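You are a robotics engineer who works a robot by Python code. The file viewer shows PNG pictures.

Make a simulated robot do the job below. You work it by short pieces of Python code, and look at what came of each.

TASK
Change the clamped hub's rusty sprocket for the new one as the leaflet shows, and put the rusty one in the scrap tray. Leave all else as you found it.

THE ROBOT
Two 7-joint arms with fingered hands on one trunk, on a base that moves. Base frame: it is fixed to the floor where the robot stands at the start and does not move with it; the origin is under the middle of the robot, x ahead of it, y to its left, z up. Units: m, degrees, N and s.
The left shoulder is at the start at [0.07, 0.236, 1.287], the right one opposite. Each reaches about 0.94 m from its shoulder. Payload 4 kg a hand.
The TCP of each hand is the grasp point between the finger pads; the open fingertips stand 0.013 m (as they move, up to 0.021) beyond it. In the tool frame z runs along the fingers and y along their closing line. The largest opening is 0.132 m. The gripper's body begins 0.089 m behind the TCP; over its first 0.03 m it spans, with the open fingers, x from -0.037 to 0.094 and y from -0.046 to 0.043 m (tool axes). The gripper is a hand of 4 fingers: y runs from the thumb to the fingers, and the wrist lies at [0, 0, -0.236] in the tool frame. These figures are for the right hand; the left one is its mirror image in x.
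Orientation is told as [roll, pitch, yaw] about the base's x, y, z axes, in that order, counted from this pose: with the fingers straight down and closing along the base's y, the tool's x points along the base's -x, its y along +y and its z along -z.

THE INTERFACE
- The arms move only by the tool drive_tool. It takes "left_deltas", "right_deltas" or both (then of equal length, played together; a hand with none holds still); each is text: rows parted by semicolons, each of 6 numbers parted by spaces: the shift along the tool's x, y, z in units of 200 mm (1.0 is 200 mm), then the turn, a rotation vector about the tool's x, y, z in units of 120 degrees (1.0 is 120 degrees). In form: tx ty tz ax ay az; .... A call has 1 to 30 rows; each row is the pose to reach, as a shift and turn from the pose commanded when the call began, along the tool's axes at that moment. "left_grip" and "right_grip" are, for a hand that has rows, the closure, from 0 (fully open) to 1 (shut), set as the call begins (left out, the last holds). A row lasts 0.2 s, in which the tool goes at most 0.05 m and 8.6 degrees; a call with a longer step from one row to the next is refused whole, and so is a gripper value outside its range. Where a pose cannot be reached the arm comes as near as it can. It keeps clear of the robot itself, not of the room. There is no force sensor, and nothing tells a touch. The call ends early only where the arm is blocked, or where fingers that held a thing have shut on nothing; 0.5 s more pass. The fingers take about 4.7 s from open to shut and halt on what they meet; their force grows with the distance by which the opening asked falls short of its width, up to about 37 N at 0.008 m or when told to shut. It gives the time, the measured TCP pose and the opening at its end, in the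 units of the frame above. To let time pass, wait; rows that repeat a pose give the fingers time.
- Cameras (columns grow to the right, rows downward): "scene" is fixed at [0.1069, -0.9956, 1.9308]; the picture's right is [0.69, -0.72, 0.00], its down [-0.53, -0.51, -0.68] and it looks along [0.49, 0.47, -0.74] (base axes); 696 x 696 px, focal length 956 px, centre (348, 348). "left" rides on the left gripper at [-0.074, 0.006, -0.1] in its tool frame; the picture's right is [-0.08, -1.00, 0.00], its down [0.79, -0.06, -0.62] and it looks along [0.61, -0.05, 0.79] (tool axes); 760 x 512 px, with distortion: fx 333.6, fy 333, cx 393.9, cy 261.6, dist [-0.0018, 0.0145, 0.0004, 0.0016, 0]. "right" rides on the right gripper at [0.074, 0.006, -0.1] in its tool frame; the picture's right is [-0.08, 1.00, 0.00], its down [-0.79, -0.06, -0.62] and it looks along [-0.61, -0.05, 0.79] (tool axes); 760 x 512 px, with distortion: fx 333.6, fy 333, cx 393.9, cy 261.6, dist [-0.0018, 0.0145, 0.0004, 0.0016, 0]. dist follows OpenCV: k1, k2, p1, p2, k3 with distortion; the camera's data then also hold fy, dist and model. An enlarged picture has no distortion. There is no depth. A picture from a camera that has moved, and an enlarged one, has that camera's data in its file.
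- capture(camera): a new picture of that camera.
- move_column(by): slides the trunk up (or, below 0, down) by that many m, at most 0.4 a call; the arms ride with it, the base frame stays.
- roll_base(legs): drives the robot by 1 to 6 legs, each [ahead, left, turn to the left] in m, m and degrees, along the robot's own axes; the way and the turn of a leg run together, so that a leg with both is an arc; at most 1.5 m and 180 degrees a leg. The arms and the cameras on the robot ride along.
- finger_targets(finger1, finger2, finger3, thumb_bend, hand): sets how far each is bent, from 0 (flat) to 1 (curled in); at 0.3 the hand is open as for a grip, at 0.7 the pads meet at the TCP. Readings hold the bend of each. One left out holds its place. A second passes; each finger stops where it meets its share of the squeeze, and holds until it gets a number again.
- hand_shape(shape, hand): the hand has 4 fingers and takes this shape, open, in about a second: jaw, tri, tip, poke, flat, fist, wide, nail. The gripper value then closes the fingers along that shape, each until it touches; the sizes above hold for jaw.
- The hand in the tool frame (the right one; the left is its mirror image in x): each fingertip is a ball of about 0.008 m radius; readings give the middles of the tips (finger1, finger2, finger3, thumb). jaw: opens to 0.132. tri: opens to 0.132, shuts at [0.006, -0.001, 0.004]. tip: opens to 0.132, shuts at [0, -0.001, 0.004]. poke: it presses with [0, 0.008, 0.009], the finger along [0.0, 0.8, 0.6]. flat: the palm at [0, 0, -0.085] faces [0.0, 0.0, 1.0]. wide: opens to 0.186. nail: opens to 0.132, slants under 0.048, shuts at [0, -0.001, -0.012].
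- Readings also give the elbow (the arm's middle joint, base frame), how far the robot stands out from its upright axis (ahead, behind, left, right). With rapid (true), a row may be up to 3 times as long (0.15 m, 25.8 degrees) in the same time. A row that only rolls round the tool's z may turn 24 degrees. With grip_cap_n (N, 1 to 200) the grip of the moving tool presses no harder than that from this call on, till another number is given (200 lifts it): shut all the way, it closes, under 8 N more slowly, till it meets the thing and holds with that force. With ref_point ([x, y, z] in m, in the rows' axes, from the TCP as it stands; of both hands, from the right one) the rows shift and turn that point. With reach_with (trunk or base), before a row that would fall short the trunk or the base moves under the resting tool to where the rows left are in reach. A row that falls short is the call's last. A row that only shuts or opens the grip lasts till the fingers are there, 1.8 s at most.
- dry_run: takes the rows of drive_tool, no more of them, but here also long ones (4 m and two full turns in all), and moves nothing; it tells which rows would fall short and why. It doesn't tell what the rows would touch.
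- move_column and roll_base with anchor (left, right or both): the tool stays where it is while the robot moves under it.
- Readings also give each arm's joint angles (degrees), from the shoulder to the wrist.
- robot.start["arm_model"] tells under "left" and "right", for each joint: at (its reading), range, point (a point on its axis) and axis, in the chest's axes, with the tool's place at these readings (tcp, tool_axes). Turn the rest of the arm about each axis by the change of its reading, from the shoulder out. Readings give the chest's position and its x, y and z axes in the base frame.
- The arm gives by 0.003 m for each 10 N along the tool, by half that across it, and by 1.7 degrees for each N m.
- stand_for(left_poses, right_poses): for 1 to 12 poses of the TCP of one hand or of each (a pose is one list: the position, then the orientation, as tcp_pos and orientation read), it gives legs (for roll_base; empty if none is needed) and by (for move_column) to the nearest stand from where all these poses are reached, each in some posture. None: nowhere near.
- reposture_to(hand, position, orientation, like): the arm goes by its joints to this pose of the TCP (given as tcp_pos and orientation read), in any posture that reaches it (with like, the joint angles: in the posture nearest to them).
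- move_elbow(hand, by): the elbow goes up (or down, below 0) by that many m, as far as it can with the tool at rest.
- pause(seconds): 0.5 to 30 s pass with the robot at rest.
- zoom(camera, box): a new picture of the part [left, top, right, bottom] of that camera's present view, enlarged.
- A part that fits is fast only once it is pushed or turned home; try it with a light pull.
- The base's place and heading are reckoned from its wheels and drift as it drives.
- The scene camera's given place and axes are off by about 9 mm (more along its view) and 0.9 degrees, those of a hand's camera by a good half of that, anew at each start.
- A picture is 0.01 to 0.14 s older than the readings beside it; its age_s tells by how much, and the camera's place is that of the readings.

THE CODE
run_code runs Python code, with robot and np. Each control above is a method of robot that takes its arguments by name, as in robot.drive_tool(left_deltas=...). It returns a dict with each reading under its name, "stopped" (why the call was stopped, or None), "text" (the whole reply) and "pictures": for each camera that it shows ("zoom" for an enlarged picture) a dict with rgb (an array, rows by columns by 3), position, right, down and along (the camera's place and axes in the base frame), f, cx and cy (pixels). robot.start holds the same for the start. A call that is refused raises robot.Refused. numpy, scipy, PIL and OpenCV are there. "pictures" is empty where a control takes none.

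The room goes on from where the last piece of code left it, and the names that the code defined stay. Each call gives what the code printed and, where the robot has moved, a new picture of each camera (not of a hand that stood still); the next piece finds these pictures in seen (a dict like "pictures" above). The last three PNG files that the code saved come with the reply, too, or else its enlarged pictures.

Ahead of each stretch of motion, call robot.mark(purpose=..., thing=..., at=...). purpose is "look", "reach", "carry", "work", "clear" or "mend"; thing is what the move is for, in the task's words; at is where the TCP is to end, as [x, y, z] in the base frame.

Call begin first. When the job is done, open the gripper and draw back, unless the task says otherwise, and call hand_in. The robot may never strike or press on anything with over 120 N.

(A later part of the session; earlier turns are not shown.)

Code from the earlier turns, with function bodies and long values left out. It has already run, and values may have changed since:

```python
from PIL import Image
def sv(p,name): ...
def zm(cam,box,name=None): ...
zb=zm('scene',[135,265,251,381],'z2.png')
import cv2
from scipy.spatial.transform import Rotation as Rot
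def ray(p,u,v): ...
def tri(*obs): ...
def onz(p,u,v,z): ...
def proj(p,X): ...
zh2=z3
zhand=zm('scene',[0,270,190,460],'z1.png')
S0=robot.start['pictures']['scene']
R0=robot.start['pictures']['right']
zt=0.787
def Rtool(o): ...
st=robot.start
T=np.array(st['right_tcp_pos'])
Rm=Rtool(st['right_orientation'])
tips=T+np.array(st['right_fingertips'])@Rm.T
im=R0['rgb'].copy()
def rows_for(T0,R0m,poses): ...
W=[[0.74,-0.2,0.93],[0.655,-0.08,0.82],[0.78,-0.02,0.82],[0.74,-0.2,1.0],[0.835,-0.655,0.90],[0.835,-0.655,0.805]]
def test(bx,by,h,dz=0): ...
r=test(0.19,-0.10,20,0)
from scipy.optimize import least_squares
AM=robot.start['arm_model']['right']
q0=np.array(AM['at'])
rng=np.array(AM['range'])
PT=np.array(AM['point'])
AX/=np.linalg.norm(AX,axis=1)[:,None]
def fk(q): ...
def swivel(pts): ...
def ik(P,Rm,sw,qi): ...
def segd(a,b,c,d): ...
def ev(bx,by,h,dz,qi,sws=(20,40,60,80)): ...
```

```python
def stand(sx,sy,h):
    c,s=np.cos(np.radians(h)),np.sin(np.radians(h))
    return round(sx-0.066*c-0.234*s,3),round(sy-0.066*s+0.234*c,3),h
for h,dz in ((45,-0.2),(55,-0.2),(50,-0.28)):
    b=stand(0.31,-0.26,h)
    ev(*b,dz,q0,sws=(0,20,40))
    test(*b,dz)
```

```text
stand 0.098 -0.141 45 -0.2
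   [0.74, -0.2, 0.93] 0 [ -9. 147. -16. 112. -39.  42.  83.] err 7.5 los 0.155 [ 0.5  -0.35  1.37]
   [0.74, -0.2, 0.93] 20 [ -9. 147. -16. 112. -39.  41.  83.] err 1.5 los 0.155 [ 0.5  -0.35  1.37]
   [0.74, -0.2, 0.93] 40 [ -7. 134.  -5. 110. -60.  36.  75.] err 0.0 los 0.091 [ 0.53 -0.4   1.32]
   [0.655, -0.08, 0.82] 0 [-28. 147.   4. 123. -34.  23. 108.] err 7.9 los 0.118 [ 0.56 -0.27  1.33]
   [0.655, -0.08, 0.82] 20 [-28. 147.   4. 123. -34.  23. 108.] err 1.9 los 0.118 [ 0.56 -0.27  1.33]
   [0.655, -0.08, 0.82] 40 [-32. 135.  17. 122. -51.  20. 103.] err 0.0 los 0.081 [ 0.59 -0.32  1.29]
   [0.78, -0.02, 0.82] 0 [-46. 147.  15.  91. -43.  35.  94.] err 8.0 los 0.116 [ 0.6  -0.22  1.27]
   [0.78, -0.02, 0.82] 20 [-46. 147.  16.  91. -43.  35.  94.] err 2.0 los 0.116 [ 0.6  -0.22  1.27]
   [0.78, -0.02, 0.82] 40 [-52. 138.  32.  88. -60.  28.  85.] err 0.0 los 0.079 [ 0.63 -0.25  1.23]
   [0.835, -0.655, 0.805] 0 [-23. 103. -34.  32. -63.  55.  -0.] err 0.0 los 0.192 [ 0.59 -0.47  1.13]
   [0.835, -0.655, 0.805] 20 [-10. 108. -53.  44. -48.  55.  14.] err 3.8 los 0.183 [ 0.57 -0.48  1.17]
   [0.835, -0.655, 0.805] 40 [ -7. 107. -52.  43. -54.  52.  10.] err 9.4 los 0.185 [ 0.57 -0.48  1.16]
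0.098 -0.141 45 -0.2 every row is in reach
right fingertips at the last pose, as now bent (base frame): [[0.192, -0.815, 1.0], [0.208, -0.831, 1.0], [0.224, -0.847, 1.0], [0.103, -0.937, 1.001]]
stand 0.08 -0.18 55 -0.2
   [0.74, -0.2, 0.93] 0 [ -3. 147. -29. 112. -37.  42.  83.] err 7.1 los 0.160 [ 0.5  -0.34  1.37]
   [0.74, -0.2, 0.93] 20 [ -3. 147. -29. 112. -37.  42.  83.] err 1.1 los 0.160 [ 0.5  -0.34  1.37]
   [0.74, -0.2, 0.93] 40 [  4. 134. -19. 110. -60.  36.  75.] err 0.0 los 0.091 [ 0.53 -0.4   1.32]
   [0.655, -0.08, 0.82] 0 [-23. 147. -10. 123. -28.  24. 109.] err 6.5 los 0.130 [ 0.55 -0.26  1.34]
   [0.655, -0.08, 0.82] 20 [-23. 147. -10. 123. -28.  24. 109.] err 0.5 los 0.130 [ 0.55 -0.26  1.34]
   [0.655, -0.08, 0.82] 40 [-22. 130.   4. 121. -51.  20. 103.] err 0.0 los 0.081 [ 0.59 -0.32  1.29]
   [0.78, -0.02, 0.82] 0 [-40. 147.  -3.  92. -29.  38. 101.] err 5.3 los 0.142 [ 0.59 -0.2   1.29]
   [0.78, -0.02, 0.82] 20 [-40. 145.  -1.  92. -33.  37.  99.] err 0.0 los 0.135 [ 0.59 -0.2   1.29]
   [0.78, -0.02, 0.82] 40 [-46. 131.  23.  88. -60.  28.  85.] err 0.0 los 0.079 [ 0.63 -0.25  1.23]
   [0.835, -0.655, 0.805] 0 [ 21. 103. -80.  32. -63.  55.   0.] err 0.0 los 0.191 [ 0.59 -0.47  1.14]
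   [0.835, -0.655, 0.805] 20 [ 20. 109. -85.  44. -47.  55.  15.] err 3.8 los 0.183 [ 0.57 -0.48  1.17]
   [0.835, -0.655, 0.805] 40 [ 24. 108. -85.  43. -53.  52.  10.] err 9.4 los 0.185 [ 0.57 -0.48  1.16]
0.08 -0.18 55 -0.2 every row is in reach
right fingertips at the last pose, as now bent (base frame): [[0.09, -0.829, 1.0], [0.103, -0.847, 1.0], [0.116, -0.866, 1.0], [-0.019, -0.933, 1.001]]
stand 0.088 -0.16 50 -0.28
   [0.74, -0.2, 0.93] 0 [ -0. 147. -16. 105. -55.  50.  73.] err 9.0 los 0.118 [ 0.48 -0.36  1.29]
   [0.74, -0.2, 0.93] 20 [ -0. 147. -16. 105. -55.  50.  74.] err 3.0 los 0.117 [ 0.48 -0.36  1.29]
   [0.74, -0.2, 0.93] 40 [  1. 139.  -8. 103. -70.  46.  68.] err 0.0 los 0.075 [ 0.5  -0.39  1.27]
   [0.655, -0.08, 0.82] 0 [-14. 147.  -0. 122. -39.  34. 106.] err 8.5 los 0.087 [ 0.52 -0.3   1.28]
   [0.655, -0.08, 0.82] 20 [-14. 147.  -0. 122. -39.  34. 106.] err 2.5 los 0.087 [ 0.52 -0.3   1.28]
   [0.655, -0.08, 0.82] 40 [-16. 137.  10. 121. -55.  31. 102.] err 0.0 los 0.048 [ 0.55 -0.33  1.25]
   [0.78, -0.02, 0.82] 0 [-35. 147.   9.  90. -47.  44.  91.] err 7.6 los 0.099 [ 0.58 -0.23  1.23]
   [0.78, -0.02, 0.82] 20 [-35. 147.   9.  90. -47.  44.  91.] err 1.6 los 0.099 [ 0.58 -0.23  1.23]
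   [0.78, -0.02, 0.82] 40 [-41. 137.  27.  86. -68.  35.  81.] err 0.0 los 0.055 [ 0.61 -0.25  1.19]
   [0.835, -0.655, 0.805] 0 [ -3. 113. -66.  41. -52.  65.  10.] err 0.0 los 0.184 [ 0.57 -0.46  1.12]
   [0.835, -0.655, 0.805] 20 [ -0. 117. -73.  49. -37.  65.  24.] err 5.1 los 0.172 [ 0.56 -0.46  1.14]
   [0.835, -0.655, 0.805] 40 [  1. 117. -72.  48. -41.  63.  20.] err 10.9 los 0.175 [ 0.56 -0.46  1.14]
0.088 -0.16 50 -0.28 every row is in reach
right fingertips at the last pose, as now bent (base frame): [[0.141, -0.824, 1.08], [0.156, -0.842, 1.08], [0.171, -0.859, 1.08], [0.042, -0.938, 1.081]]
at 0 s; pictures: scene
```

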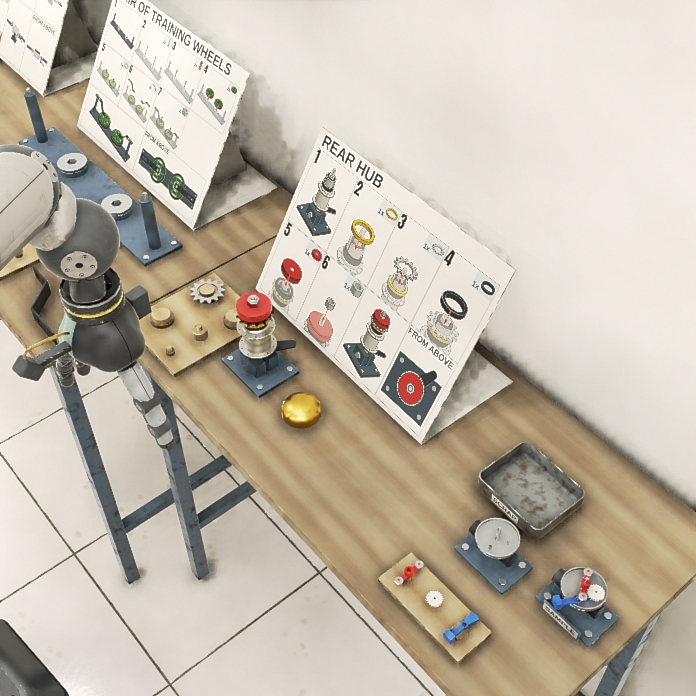

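```python
for b in ((0.10,-0.19,55,-0.12),(0.10,-0.19,55,-0.15),(0.10,-0.20,60,-0.13)):
    test(*b)
ev(0.10,-0.19,55,-0.14,q0,sws=(25,40))
V=np.array([onz(zh2,u,v,0.935) for u,v in [(231,195),(279,238),(361,226),(396,172),(347,129),(268,139)]])
c=V.mean(0);print(c,np.linalg.norm(V-c,axis=1),np.degrees(np.arctan2((V-c)[:,1],(V-c)[:,0])))
dist=(c-S0['position'])@S0['along'];mm=dist/zh2['f']*1000;print(mm,'cap',441*mm,'spr',480*mm,'axle',82*mm)
print('table2 corner',onz(R0,718,115,0.79),onz(S0,0,318,0.787))
```

```text
0.1 -0.19 55 -0.12 every row is in reach
right fingertips at the last pose, as now bent (base frame): [[0.086, -0.806, 0.92], [0.1, -0.825, 0.92], [0.113, -0.844, 0.92], [-0.023, -0.911, 0.921]]
0.1 -0.19 55 -0.15 every row is in reach
right fingertips at the last pose, as now bent (base frame): [[0.086, -0.806, 0.95], [0.099, -0.825, 0.95], [0.113, -0.844, 0.95], [-0.023, -0.911, 0.951]]
0.1 -0.2 60 -0.13 every row is in reach
right fingertips at the last pose, as now bent (base frame): [[0.024, -0.806, 0.93], [0.036, -0.826, 0.93], [0.047, -0.846, 0.93], [-0.093, -0.9, 0.931]]
stand 0.1 -0.19 55 -0.14
   [0.74, -0.2, 0.93] 25 [ -6. 142. -28. 117. -35.  32.  88.] err 0.0 los 0.160 [ 0.54 -0.35  1.41]
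   [0.74, -0.2, 0.93] 40 [  1. 130. -21. 116. -55.  28.  82.] err 0.0 los 0.105 [ 0.57 -0.41  1.36]
   [0.655, -0.08, 0.82] 25 [-33. 142.  -3. 123. -30.  14. 111.] err 0.0 los 0.130 [ 0.61 -0.25  1.36]
   [0.655, -0.08, 0.82] 40 [-34. 128.   9. 122. -48.  11. 106.] err 0.0 los 0.099 [ 0.64 -0.3   1.31]
   [0.78, -0.02, 0.82] 25 [-48. 141.   8.  93. -36.  29.  99.] err 0.0 los 0.129 [ 0.63 -0.21  1.31]
   [0.78, -0.02, 0.82] 40 [-54. 130.  26.  90. -55.  22.  89.] err 0.0 los 0.093 [ 0.66 -0.25  1.26]
   [0.835, -0.655, 0.805] 25 [  64.  103. -101.   36.  -72.   32.   -8.] err 0.3 los 0.186 [ 0.59 -0.51  1.16]
   [0.835, -0.655, 0.805] 40 [  81.  103. -103.   32.  -79.   19.  -15.] err 3.6 los 0.177 [ 0.58 -0.51  1.15]
[ 0.7446 -0.1929  0.935 ] [0.0099 0.01   0.0095 0.0099 0.0099 0.0096] [ 145.4643 -156.9264  -96.361   -35.4014   23.5861   82.1101]
0.11954021944792032 cap 52.71723677653286 spr 57.37930533500175 axle 9.802297994729466
table2 corner [0.4856 0.0354 0.79  ] [0.517  0.2012 0.787 ]
at 0 s; pictures: scene
```

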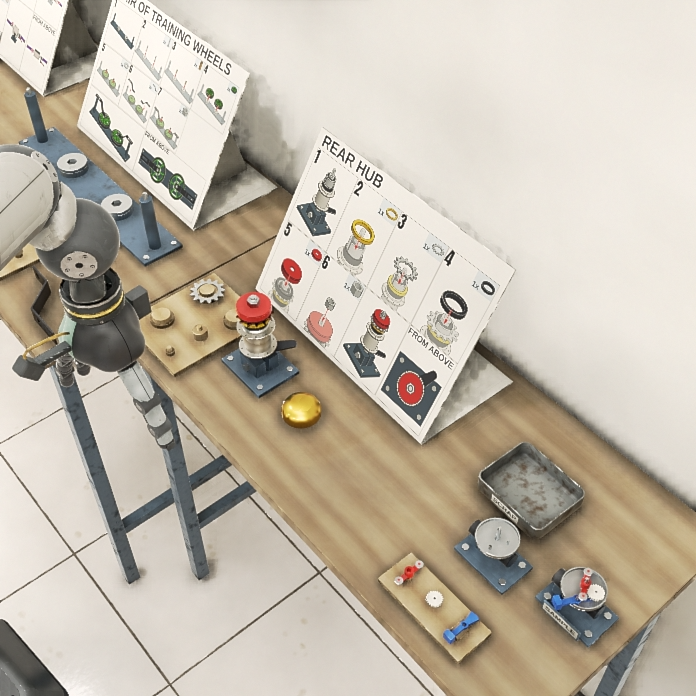

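```python
def show(r):
    global st
    st=r
    for k in ['stopped','time','right_tcp_pos','right_orientation','right_opening','right_bend','right_fingertips','right_joint angles','right_elbow','robot x, y, heading','chest position']:
        if k in r: print(k,r[k])
robot.mark(purpose='reach',thing='clamped hub',at=[0.62,-0.046,0.985])
r=robot.roll_base(legs=[[0.001,-0.223,55]]);show(r)
print(r['text'])
```

```text
stopped None
time 2.9
right_tcp_pos [0.621, -0.0457, 1.1125]
right_orientation [0.1, 0.0, 55.2]
right_opening 0.132
right_bend [0.3, 0.3, 0.3, 0.3]
right_fingertips [[0.0221, 0.0733, 0.005], [0.0001, 0.0741, 0.0048], [-0.0233, 0.0733, 0.0051], [-0.0003, -0.0749, 0.005]]
right_joint angles [-18.4, 130.2, 24.4, 125.4, -66.4, 30.4, 57.2]
right_elbow [0.6022, -0.3315, 1.5002]
robot x, y, heading [0.1019, -0.1914, 55.0]
chest position [0.1036, -0.1895, 1.2865]
time: 2.9
left_tcp_pos: [0.312, 0.1605, 1.1112]
left_orientation: [0.1, 0.1, 55.3]
left_opening: 0.1319
left_shape: jaw
left_bend: [0.3, 0.3, 0.3, 0.3]
left_fingertips: [[-0.0233, 0.075, 0.0051], [-0.0004, 0.0744, 0.0045], [0.0231, 0.0738, 0.0053], [-0.0004, -0.0758, 0.0044]]
left_joint angles: [127.1, 17.0, -105.1, 117.8, -69.8, 29.5, -78.6]
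left_elbow: [0.0454, 0.2687, 1.4847]
right_tcp_pos: [0.621, -0.0457, 1.1125]
right_orientation: [0.1, 0.0, 55.2]
right_opening: 0.132
right_shape: jaw
right_bend: [0.3, 0.3, 0.3, 0.3]
right_fingertips: [[0.0221, 0.0733, 0.005], [0.0001, 0.0741, 0.0048], [-0.0233, 0.0733, 0.0051], [-0.0003, -0.0749, 0.005]]
right_joint angles: [-18.4, 130.2, 24.4, 125.4, -66.4, 30.4, 57.2]
right_elbow: [0.6022, -0.3315, 1.5002]
trunk travel left (down, up): [-0.766, 0.174]
robot x, y, heading: [0.1019, -0.1914, 55.0]
stands out: [0.511, 0.288, 0.375, 0.578]
chest position: [0.1036, -0.1895, 1.2865]
chest axes: [[0.5705, 0.8213, -0.003], [-0.8213, 0.5705, 0.0007], [0.0023, 0.0021, 1.0]]
at 3 s; pictures: scene, right, left
```

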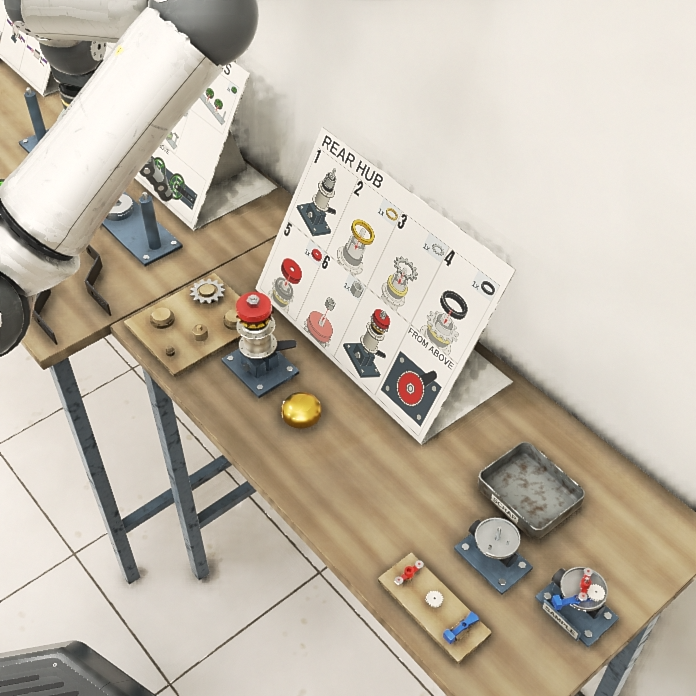

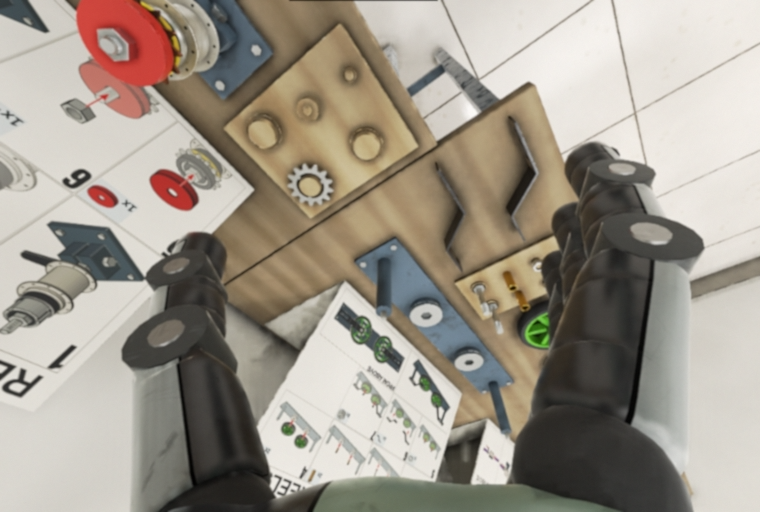

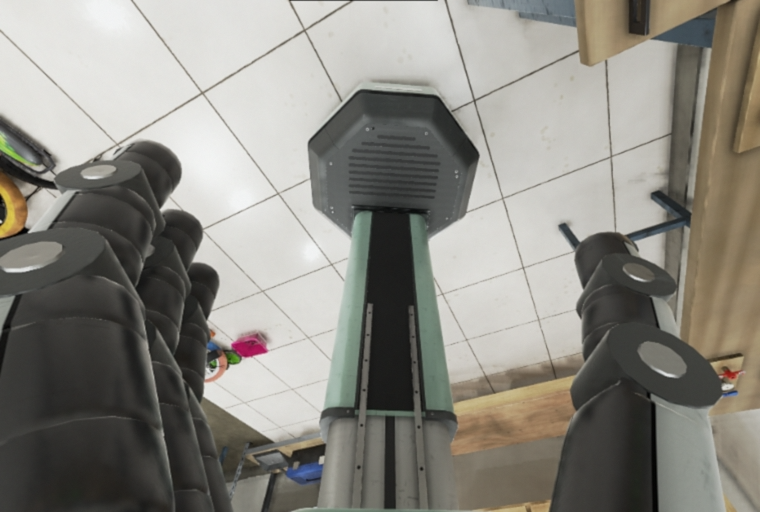

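```python
import time
VIEWS={}
def snap(name,n=4):
    F=333.6*n;Wd,Ht=760*n,512*n;cx,cy=393.9*n,261.6*n
    mos=np.zeros((Ht,Wd,3),np.uint8)
    for i in range(n):
        for j in range(n):
            box=[max(0,190*4/n*i-4),max(0,128*4/n*j-3),min(760,190*4/n*(i+1)+4),min(512,128*4/n*(j+1)+3)]
            p=zm('right',[int(b) for b in box])
            s=F/p['f']
            M=np.array([[s,0,cx-0.5-s*(p['cx']-0.5)],[0,s,cy-0.5-s*(p['cy']-0.5)]])
            w=cv2.warpAffine(p['rgb'],M,(Wd,Ht),flags=cv2.INTER_LINEAR,borderMode=cv2.BORDER_REPLICATE)
            m=cv2.warpAffine(np.ones(p['rgb'].shape[:2],np.uint8),M,(Wd,Ht),flags=cv2.INTER_NEAREST)>0
            mos[m]=w[m]
    v=dict(rgb=mos,f=F,cx=cx-0.5,cy=cy-0.5,**{k:p[k] for k in ('position','right','down','along')})
    v['T']=np.array(st['right_tcp_pos']);v['o']=np.array(st['right_orientation']);v['tips']=np.array(st['right_fingertips'])
    VIEWS[name]=v;return v
def crop(v,box,name=None,size=900):
    l,t,r_,b=box;s=size/max(r_-l,b-t)
    M=np.array([[s,0,-s*l],[0,s,-s*t]])
    src=v['rgb'] if s>0.7 else cv2.GaussianBlur(v['rgb'],(0,0),0.4/s)
    c=dict(v);c['rgb']=cv2.warpAffine(src,M,(int((r_-l)*s),int((b-t)*s)),flags=cv2.INTER_CUBIC)
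    c['f']=v['f']*s;c['cx']=(v['cx']-l)*s;c['cy']=(v['cy']-t)*s
    if name: sv(c,name)
    return c
t=time.time();v1=snap('v1');print(time.time()-t)
r=robot.move_column(by=-0.13);show(r)
v2=snap('v2')
crop(v1,[200,0,1800,1000],'z1.png',1200);crop(v2,[0,0,3040,2048],'z2.png',1200);
```

```text
17.233346462249756
stopped None
time 5.1
right_tcp_pos [0.6208, -0.0472, 0.9844]
right_orientation [0.1, 0.0, 55.2]
right_opening 0.132
right_bend [0.3, 0.3, 0.3, 0.3]
right_fingertips [[0.0221, 0.0733, 0.005], [0.0001, 0.0741, 0.0048], [-0.0233, 0.0733, 0.0051], [-0.0003, -0.0749, 0.005]]
right_joint angles [-18.2, 130.3, 24.4, 125.4, -66.4, 30.5, 57.2]
right_elbow [0.6016, -0.3299, 1.3712]
robot x, y, heading [0.1019, -0.1915, 55.0]
chest position [0.1039, -0.1899, 1.1574]
at 5 s; pictures: scene, right, left, z1.png, z2.png
```

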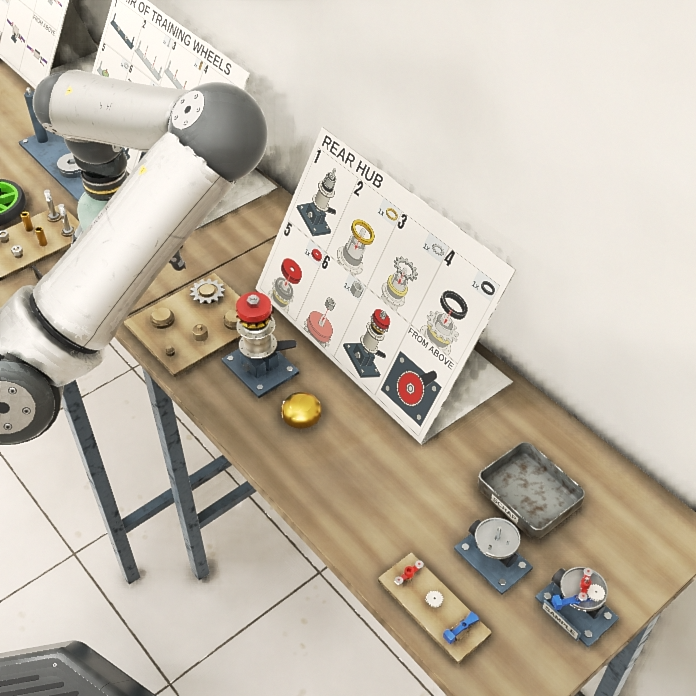

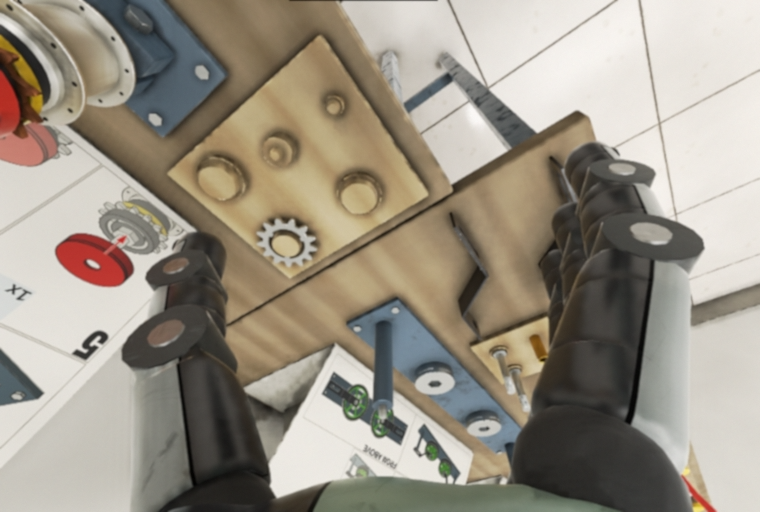

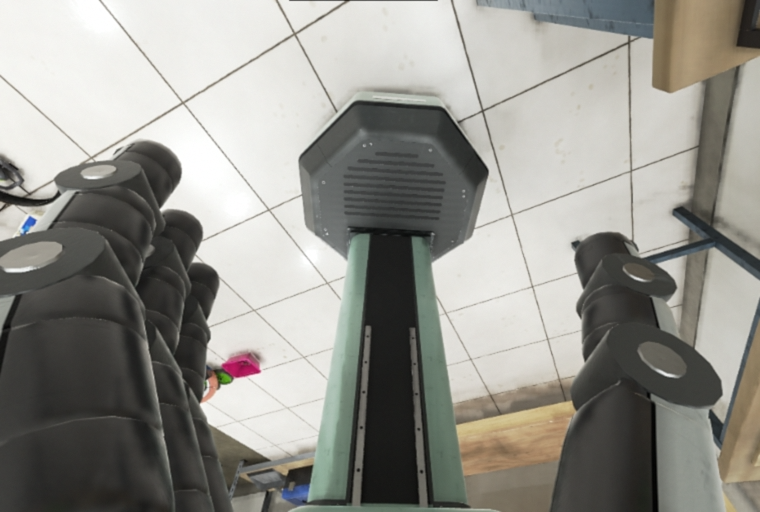

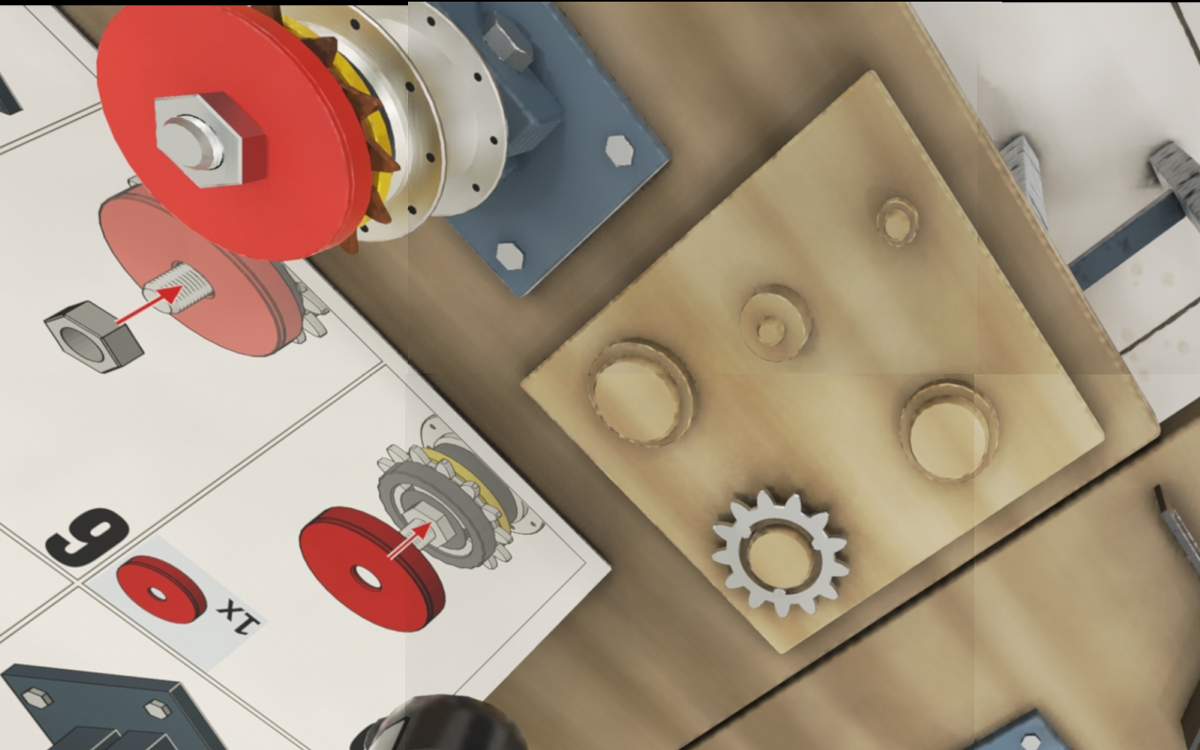

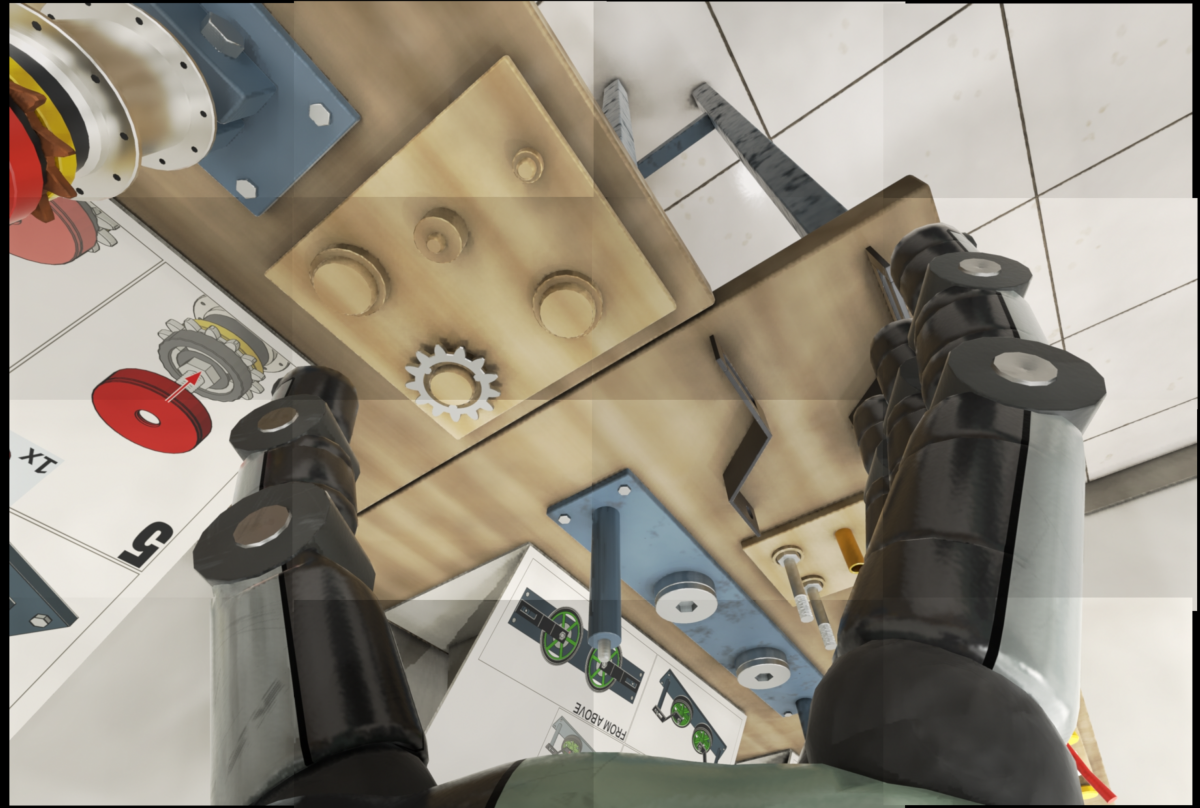

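```python
CP=np.array([0.6209,-0.0465,0.9835]);CY=55.1;CR=Rtool([0,0,CY])
VIEWS['v2'].update(CP=CP.copy(),CR=CR.copy());VIEWS['v1'].update(CP=CP+[0,0,0.13],CR=CR.copy())
LOG=[]
def G(w): return float(np.clip(1-w/0.132,0,1))
def play(poses,grip=None,cap=None,quiet=False,**kw):
    global CP,CR,CY,st
    ps=[(np.array(p,float),Rtool([0,0,y]) if np.isscalar(y) else Rtool(y)) for p,y in poses]
    a=dict(right_deltas=rows_for(CP,CR,ps),**kw)
    if grip is not None:a['right_grip']=grip
    if cap is not None:a['grip_cap_n']=cap
    r=robot.drive_tool(**a)
    CP,CR=ps[-1];y=poses[-1][1];CY=y if np.isscalar(y) else y[2]
    st=r;LOG.append((CP.copy(),CY,r['right_tcp_pos'],r['right_orientation'],r['right_opening'],r['right_fingertips']))
    print('t',r['time'],'stop',r['stopped'],'cmd',CP,round(CY,1),'err mm',((np.array(r['right_tcp_pos'])-CP)*1000).round(1),r['right_orientation'],'open',r['right_opening'])
    if not quiet: print('   tips',r['right_fingertips'],'bend',r['right_bend'],'q',r['right_joint angles'],'chest',r['chest position'])
    if r['stopped']: print(r['text'])
    return r
def line(P1,y1=None,step=0.03,astep=7.0,P0=None,y0=None,ease=True,n=None):
    P0=CP if P0 is None else np.array(P0,float);y0=CY if y0 is None else y0;y1=y0 if y1 is None else y1
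    P1=np.array(P1,float);k=1.35 if ease else 1
    if n is None: n=max(1,int(np.ceil(k*max(np.linalg.norm(P1-P0)/step,abs(y1-y0)/astep)-1e-9)))
    s=np.arange(1,n+1)/n
    if ease: s=0.3*s+0.7*(3*s**2-2*s**3)
    return [(P0+(P1-P0)*t,y0+(y1-y0)*t) for t in s]
_snap=snap
def snap(name,n=4):
    v=_snap(name,n);v.update(CP=CP.copy(),CR=CR.copy());return v
robot.mark(purpose='reach',thing='axle nut on the hub',at=[0.741,-0.199,0.94])
r=robot.hand_shape(shape='tip',hand='right');show(r)
r=play(line([0.738,-0.199,0.978],23.6,step=0.04),grip=G(0.045))
v3=snap('v3')
crop(v3,[500,0,2600,1500],'z1.png',1200);
s3=zm('scene',[195,225,311,341],'z2.png')
```

```text
stopped None
time 6.0
right_tcp_pos [0.621, -0.047, 0.9839]
right_orientation [0.1, 0.0, 55.2]
right_opening 0.1321
right_bend [0.05, 0.3, 0.05, 0.26]
right_fingertips [[0.0227, 0.0996, -0.0091], [0.0001, 0.0741, 0.0048], [-0.0226, 0.0994, -0.0101], [-0.0002, -0.0761, 0.0033]]
right_joint angles [-18.3, 130.3, 24.4, 125.4, -66.4, 30.5, 57.2]
right_elbow [0.6016, -0.3299, 1.3712]
robot x, y, heading [0.1019, -0.1914, 55.0]
chest position [0.1041, -0.1897, 1.1574]
t 8.5 stop None cmd [ 0.738 -0.199  0.978] 23.6 err mm [-0.3 -1.   0.7] [0.1, 0.3, 23.6] open 0.0453
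   tips [[0.0229, 0.1022, -0.0121], [-0.0002, 0.0296, 0.0054], [-0.0224, 0.1021, -0.012], [-0.0002, -0.0329, 0.0038]] bend [0.01, 0.57, 0.01, 0.56] q [9.1, 125.8, -15.7, 115.2, -69.5, 29.9, 54.3] chest [0.1033, -0.1905, 1.1552]
at 9 s; pictures: scene, right, z1.png, z2.png
```

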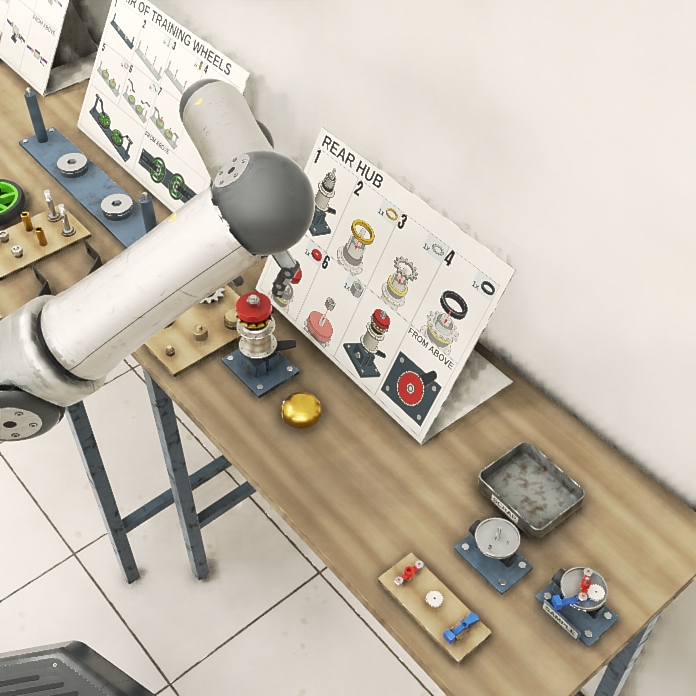

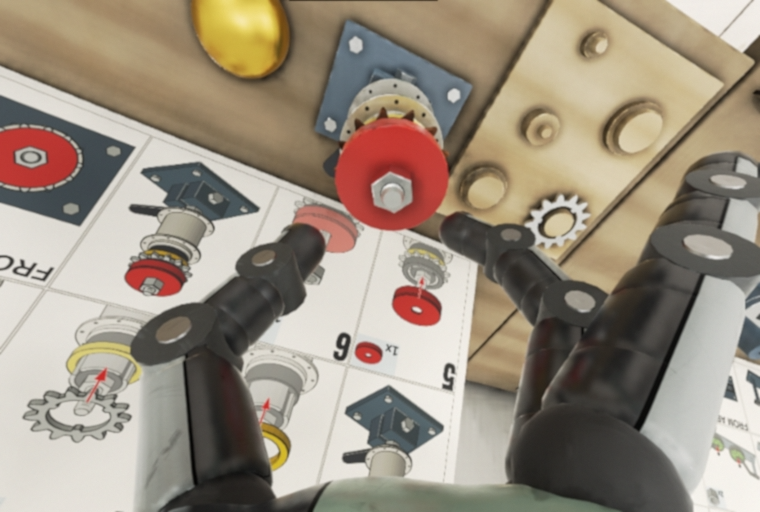

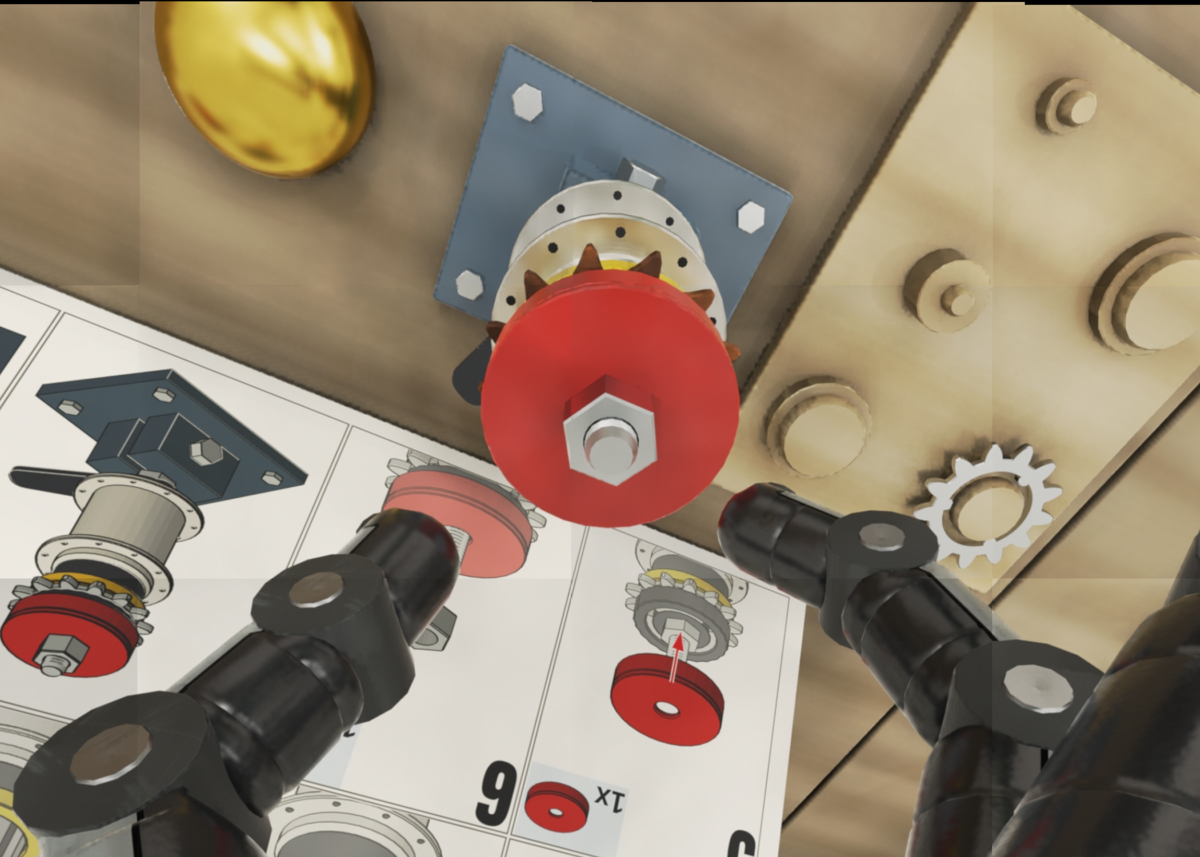

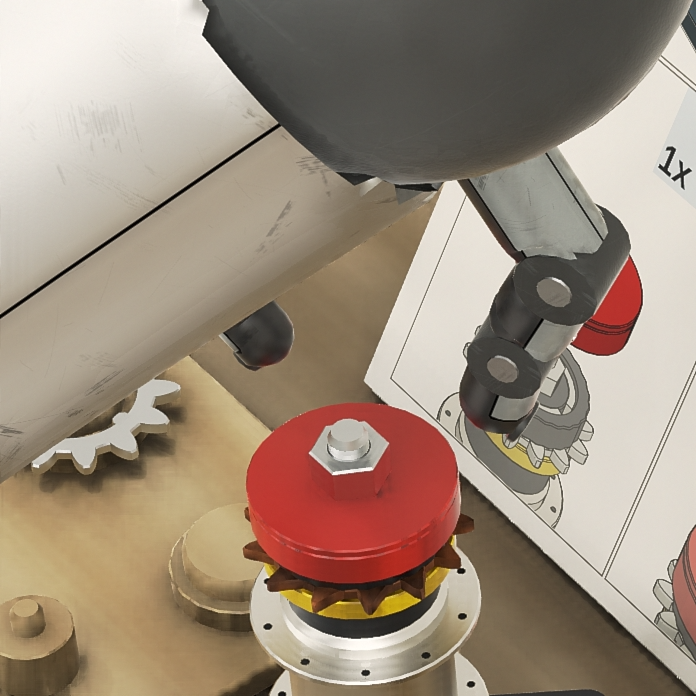

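```python
c3t=crop(v3,[1050,420,2000,1100],'z1.png',1330)
c2b=crop(v2,[560,100,1760,1150],'z2.png',1200)
c3b=crop(v3,[1750,50,2750,1080],'z3.png',1030)
```

```text
at 9 s; pictures: z1.png, z2.png, z3.png
```

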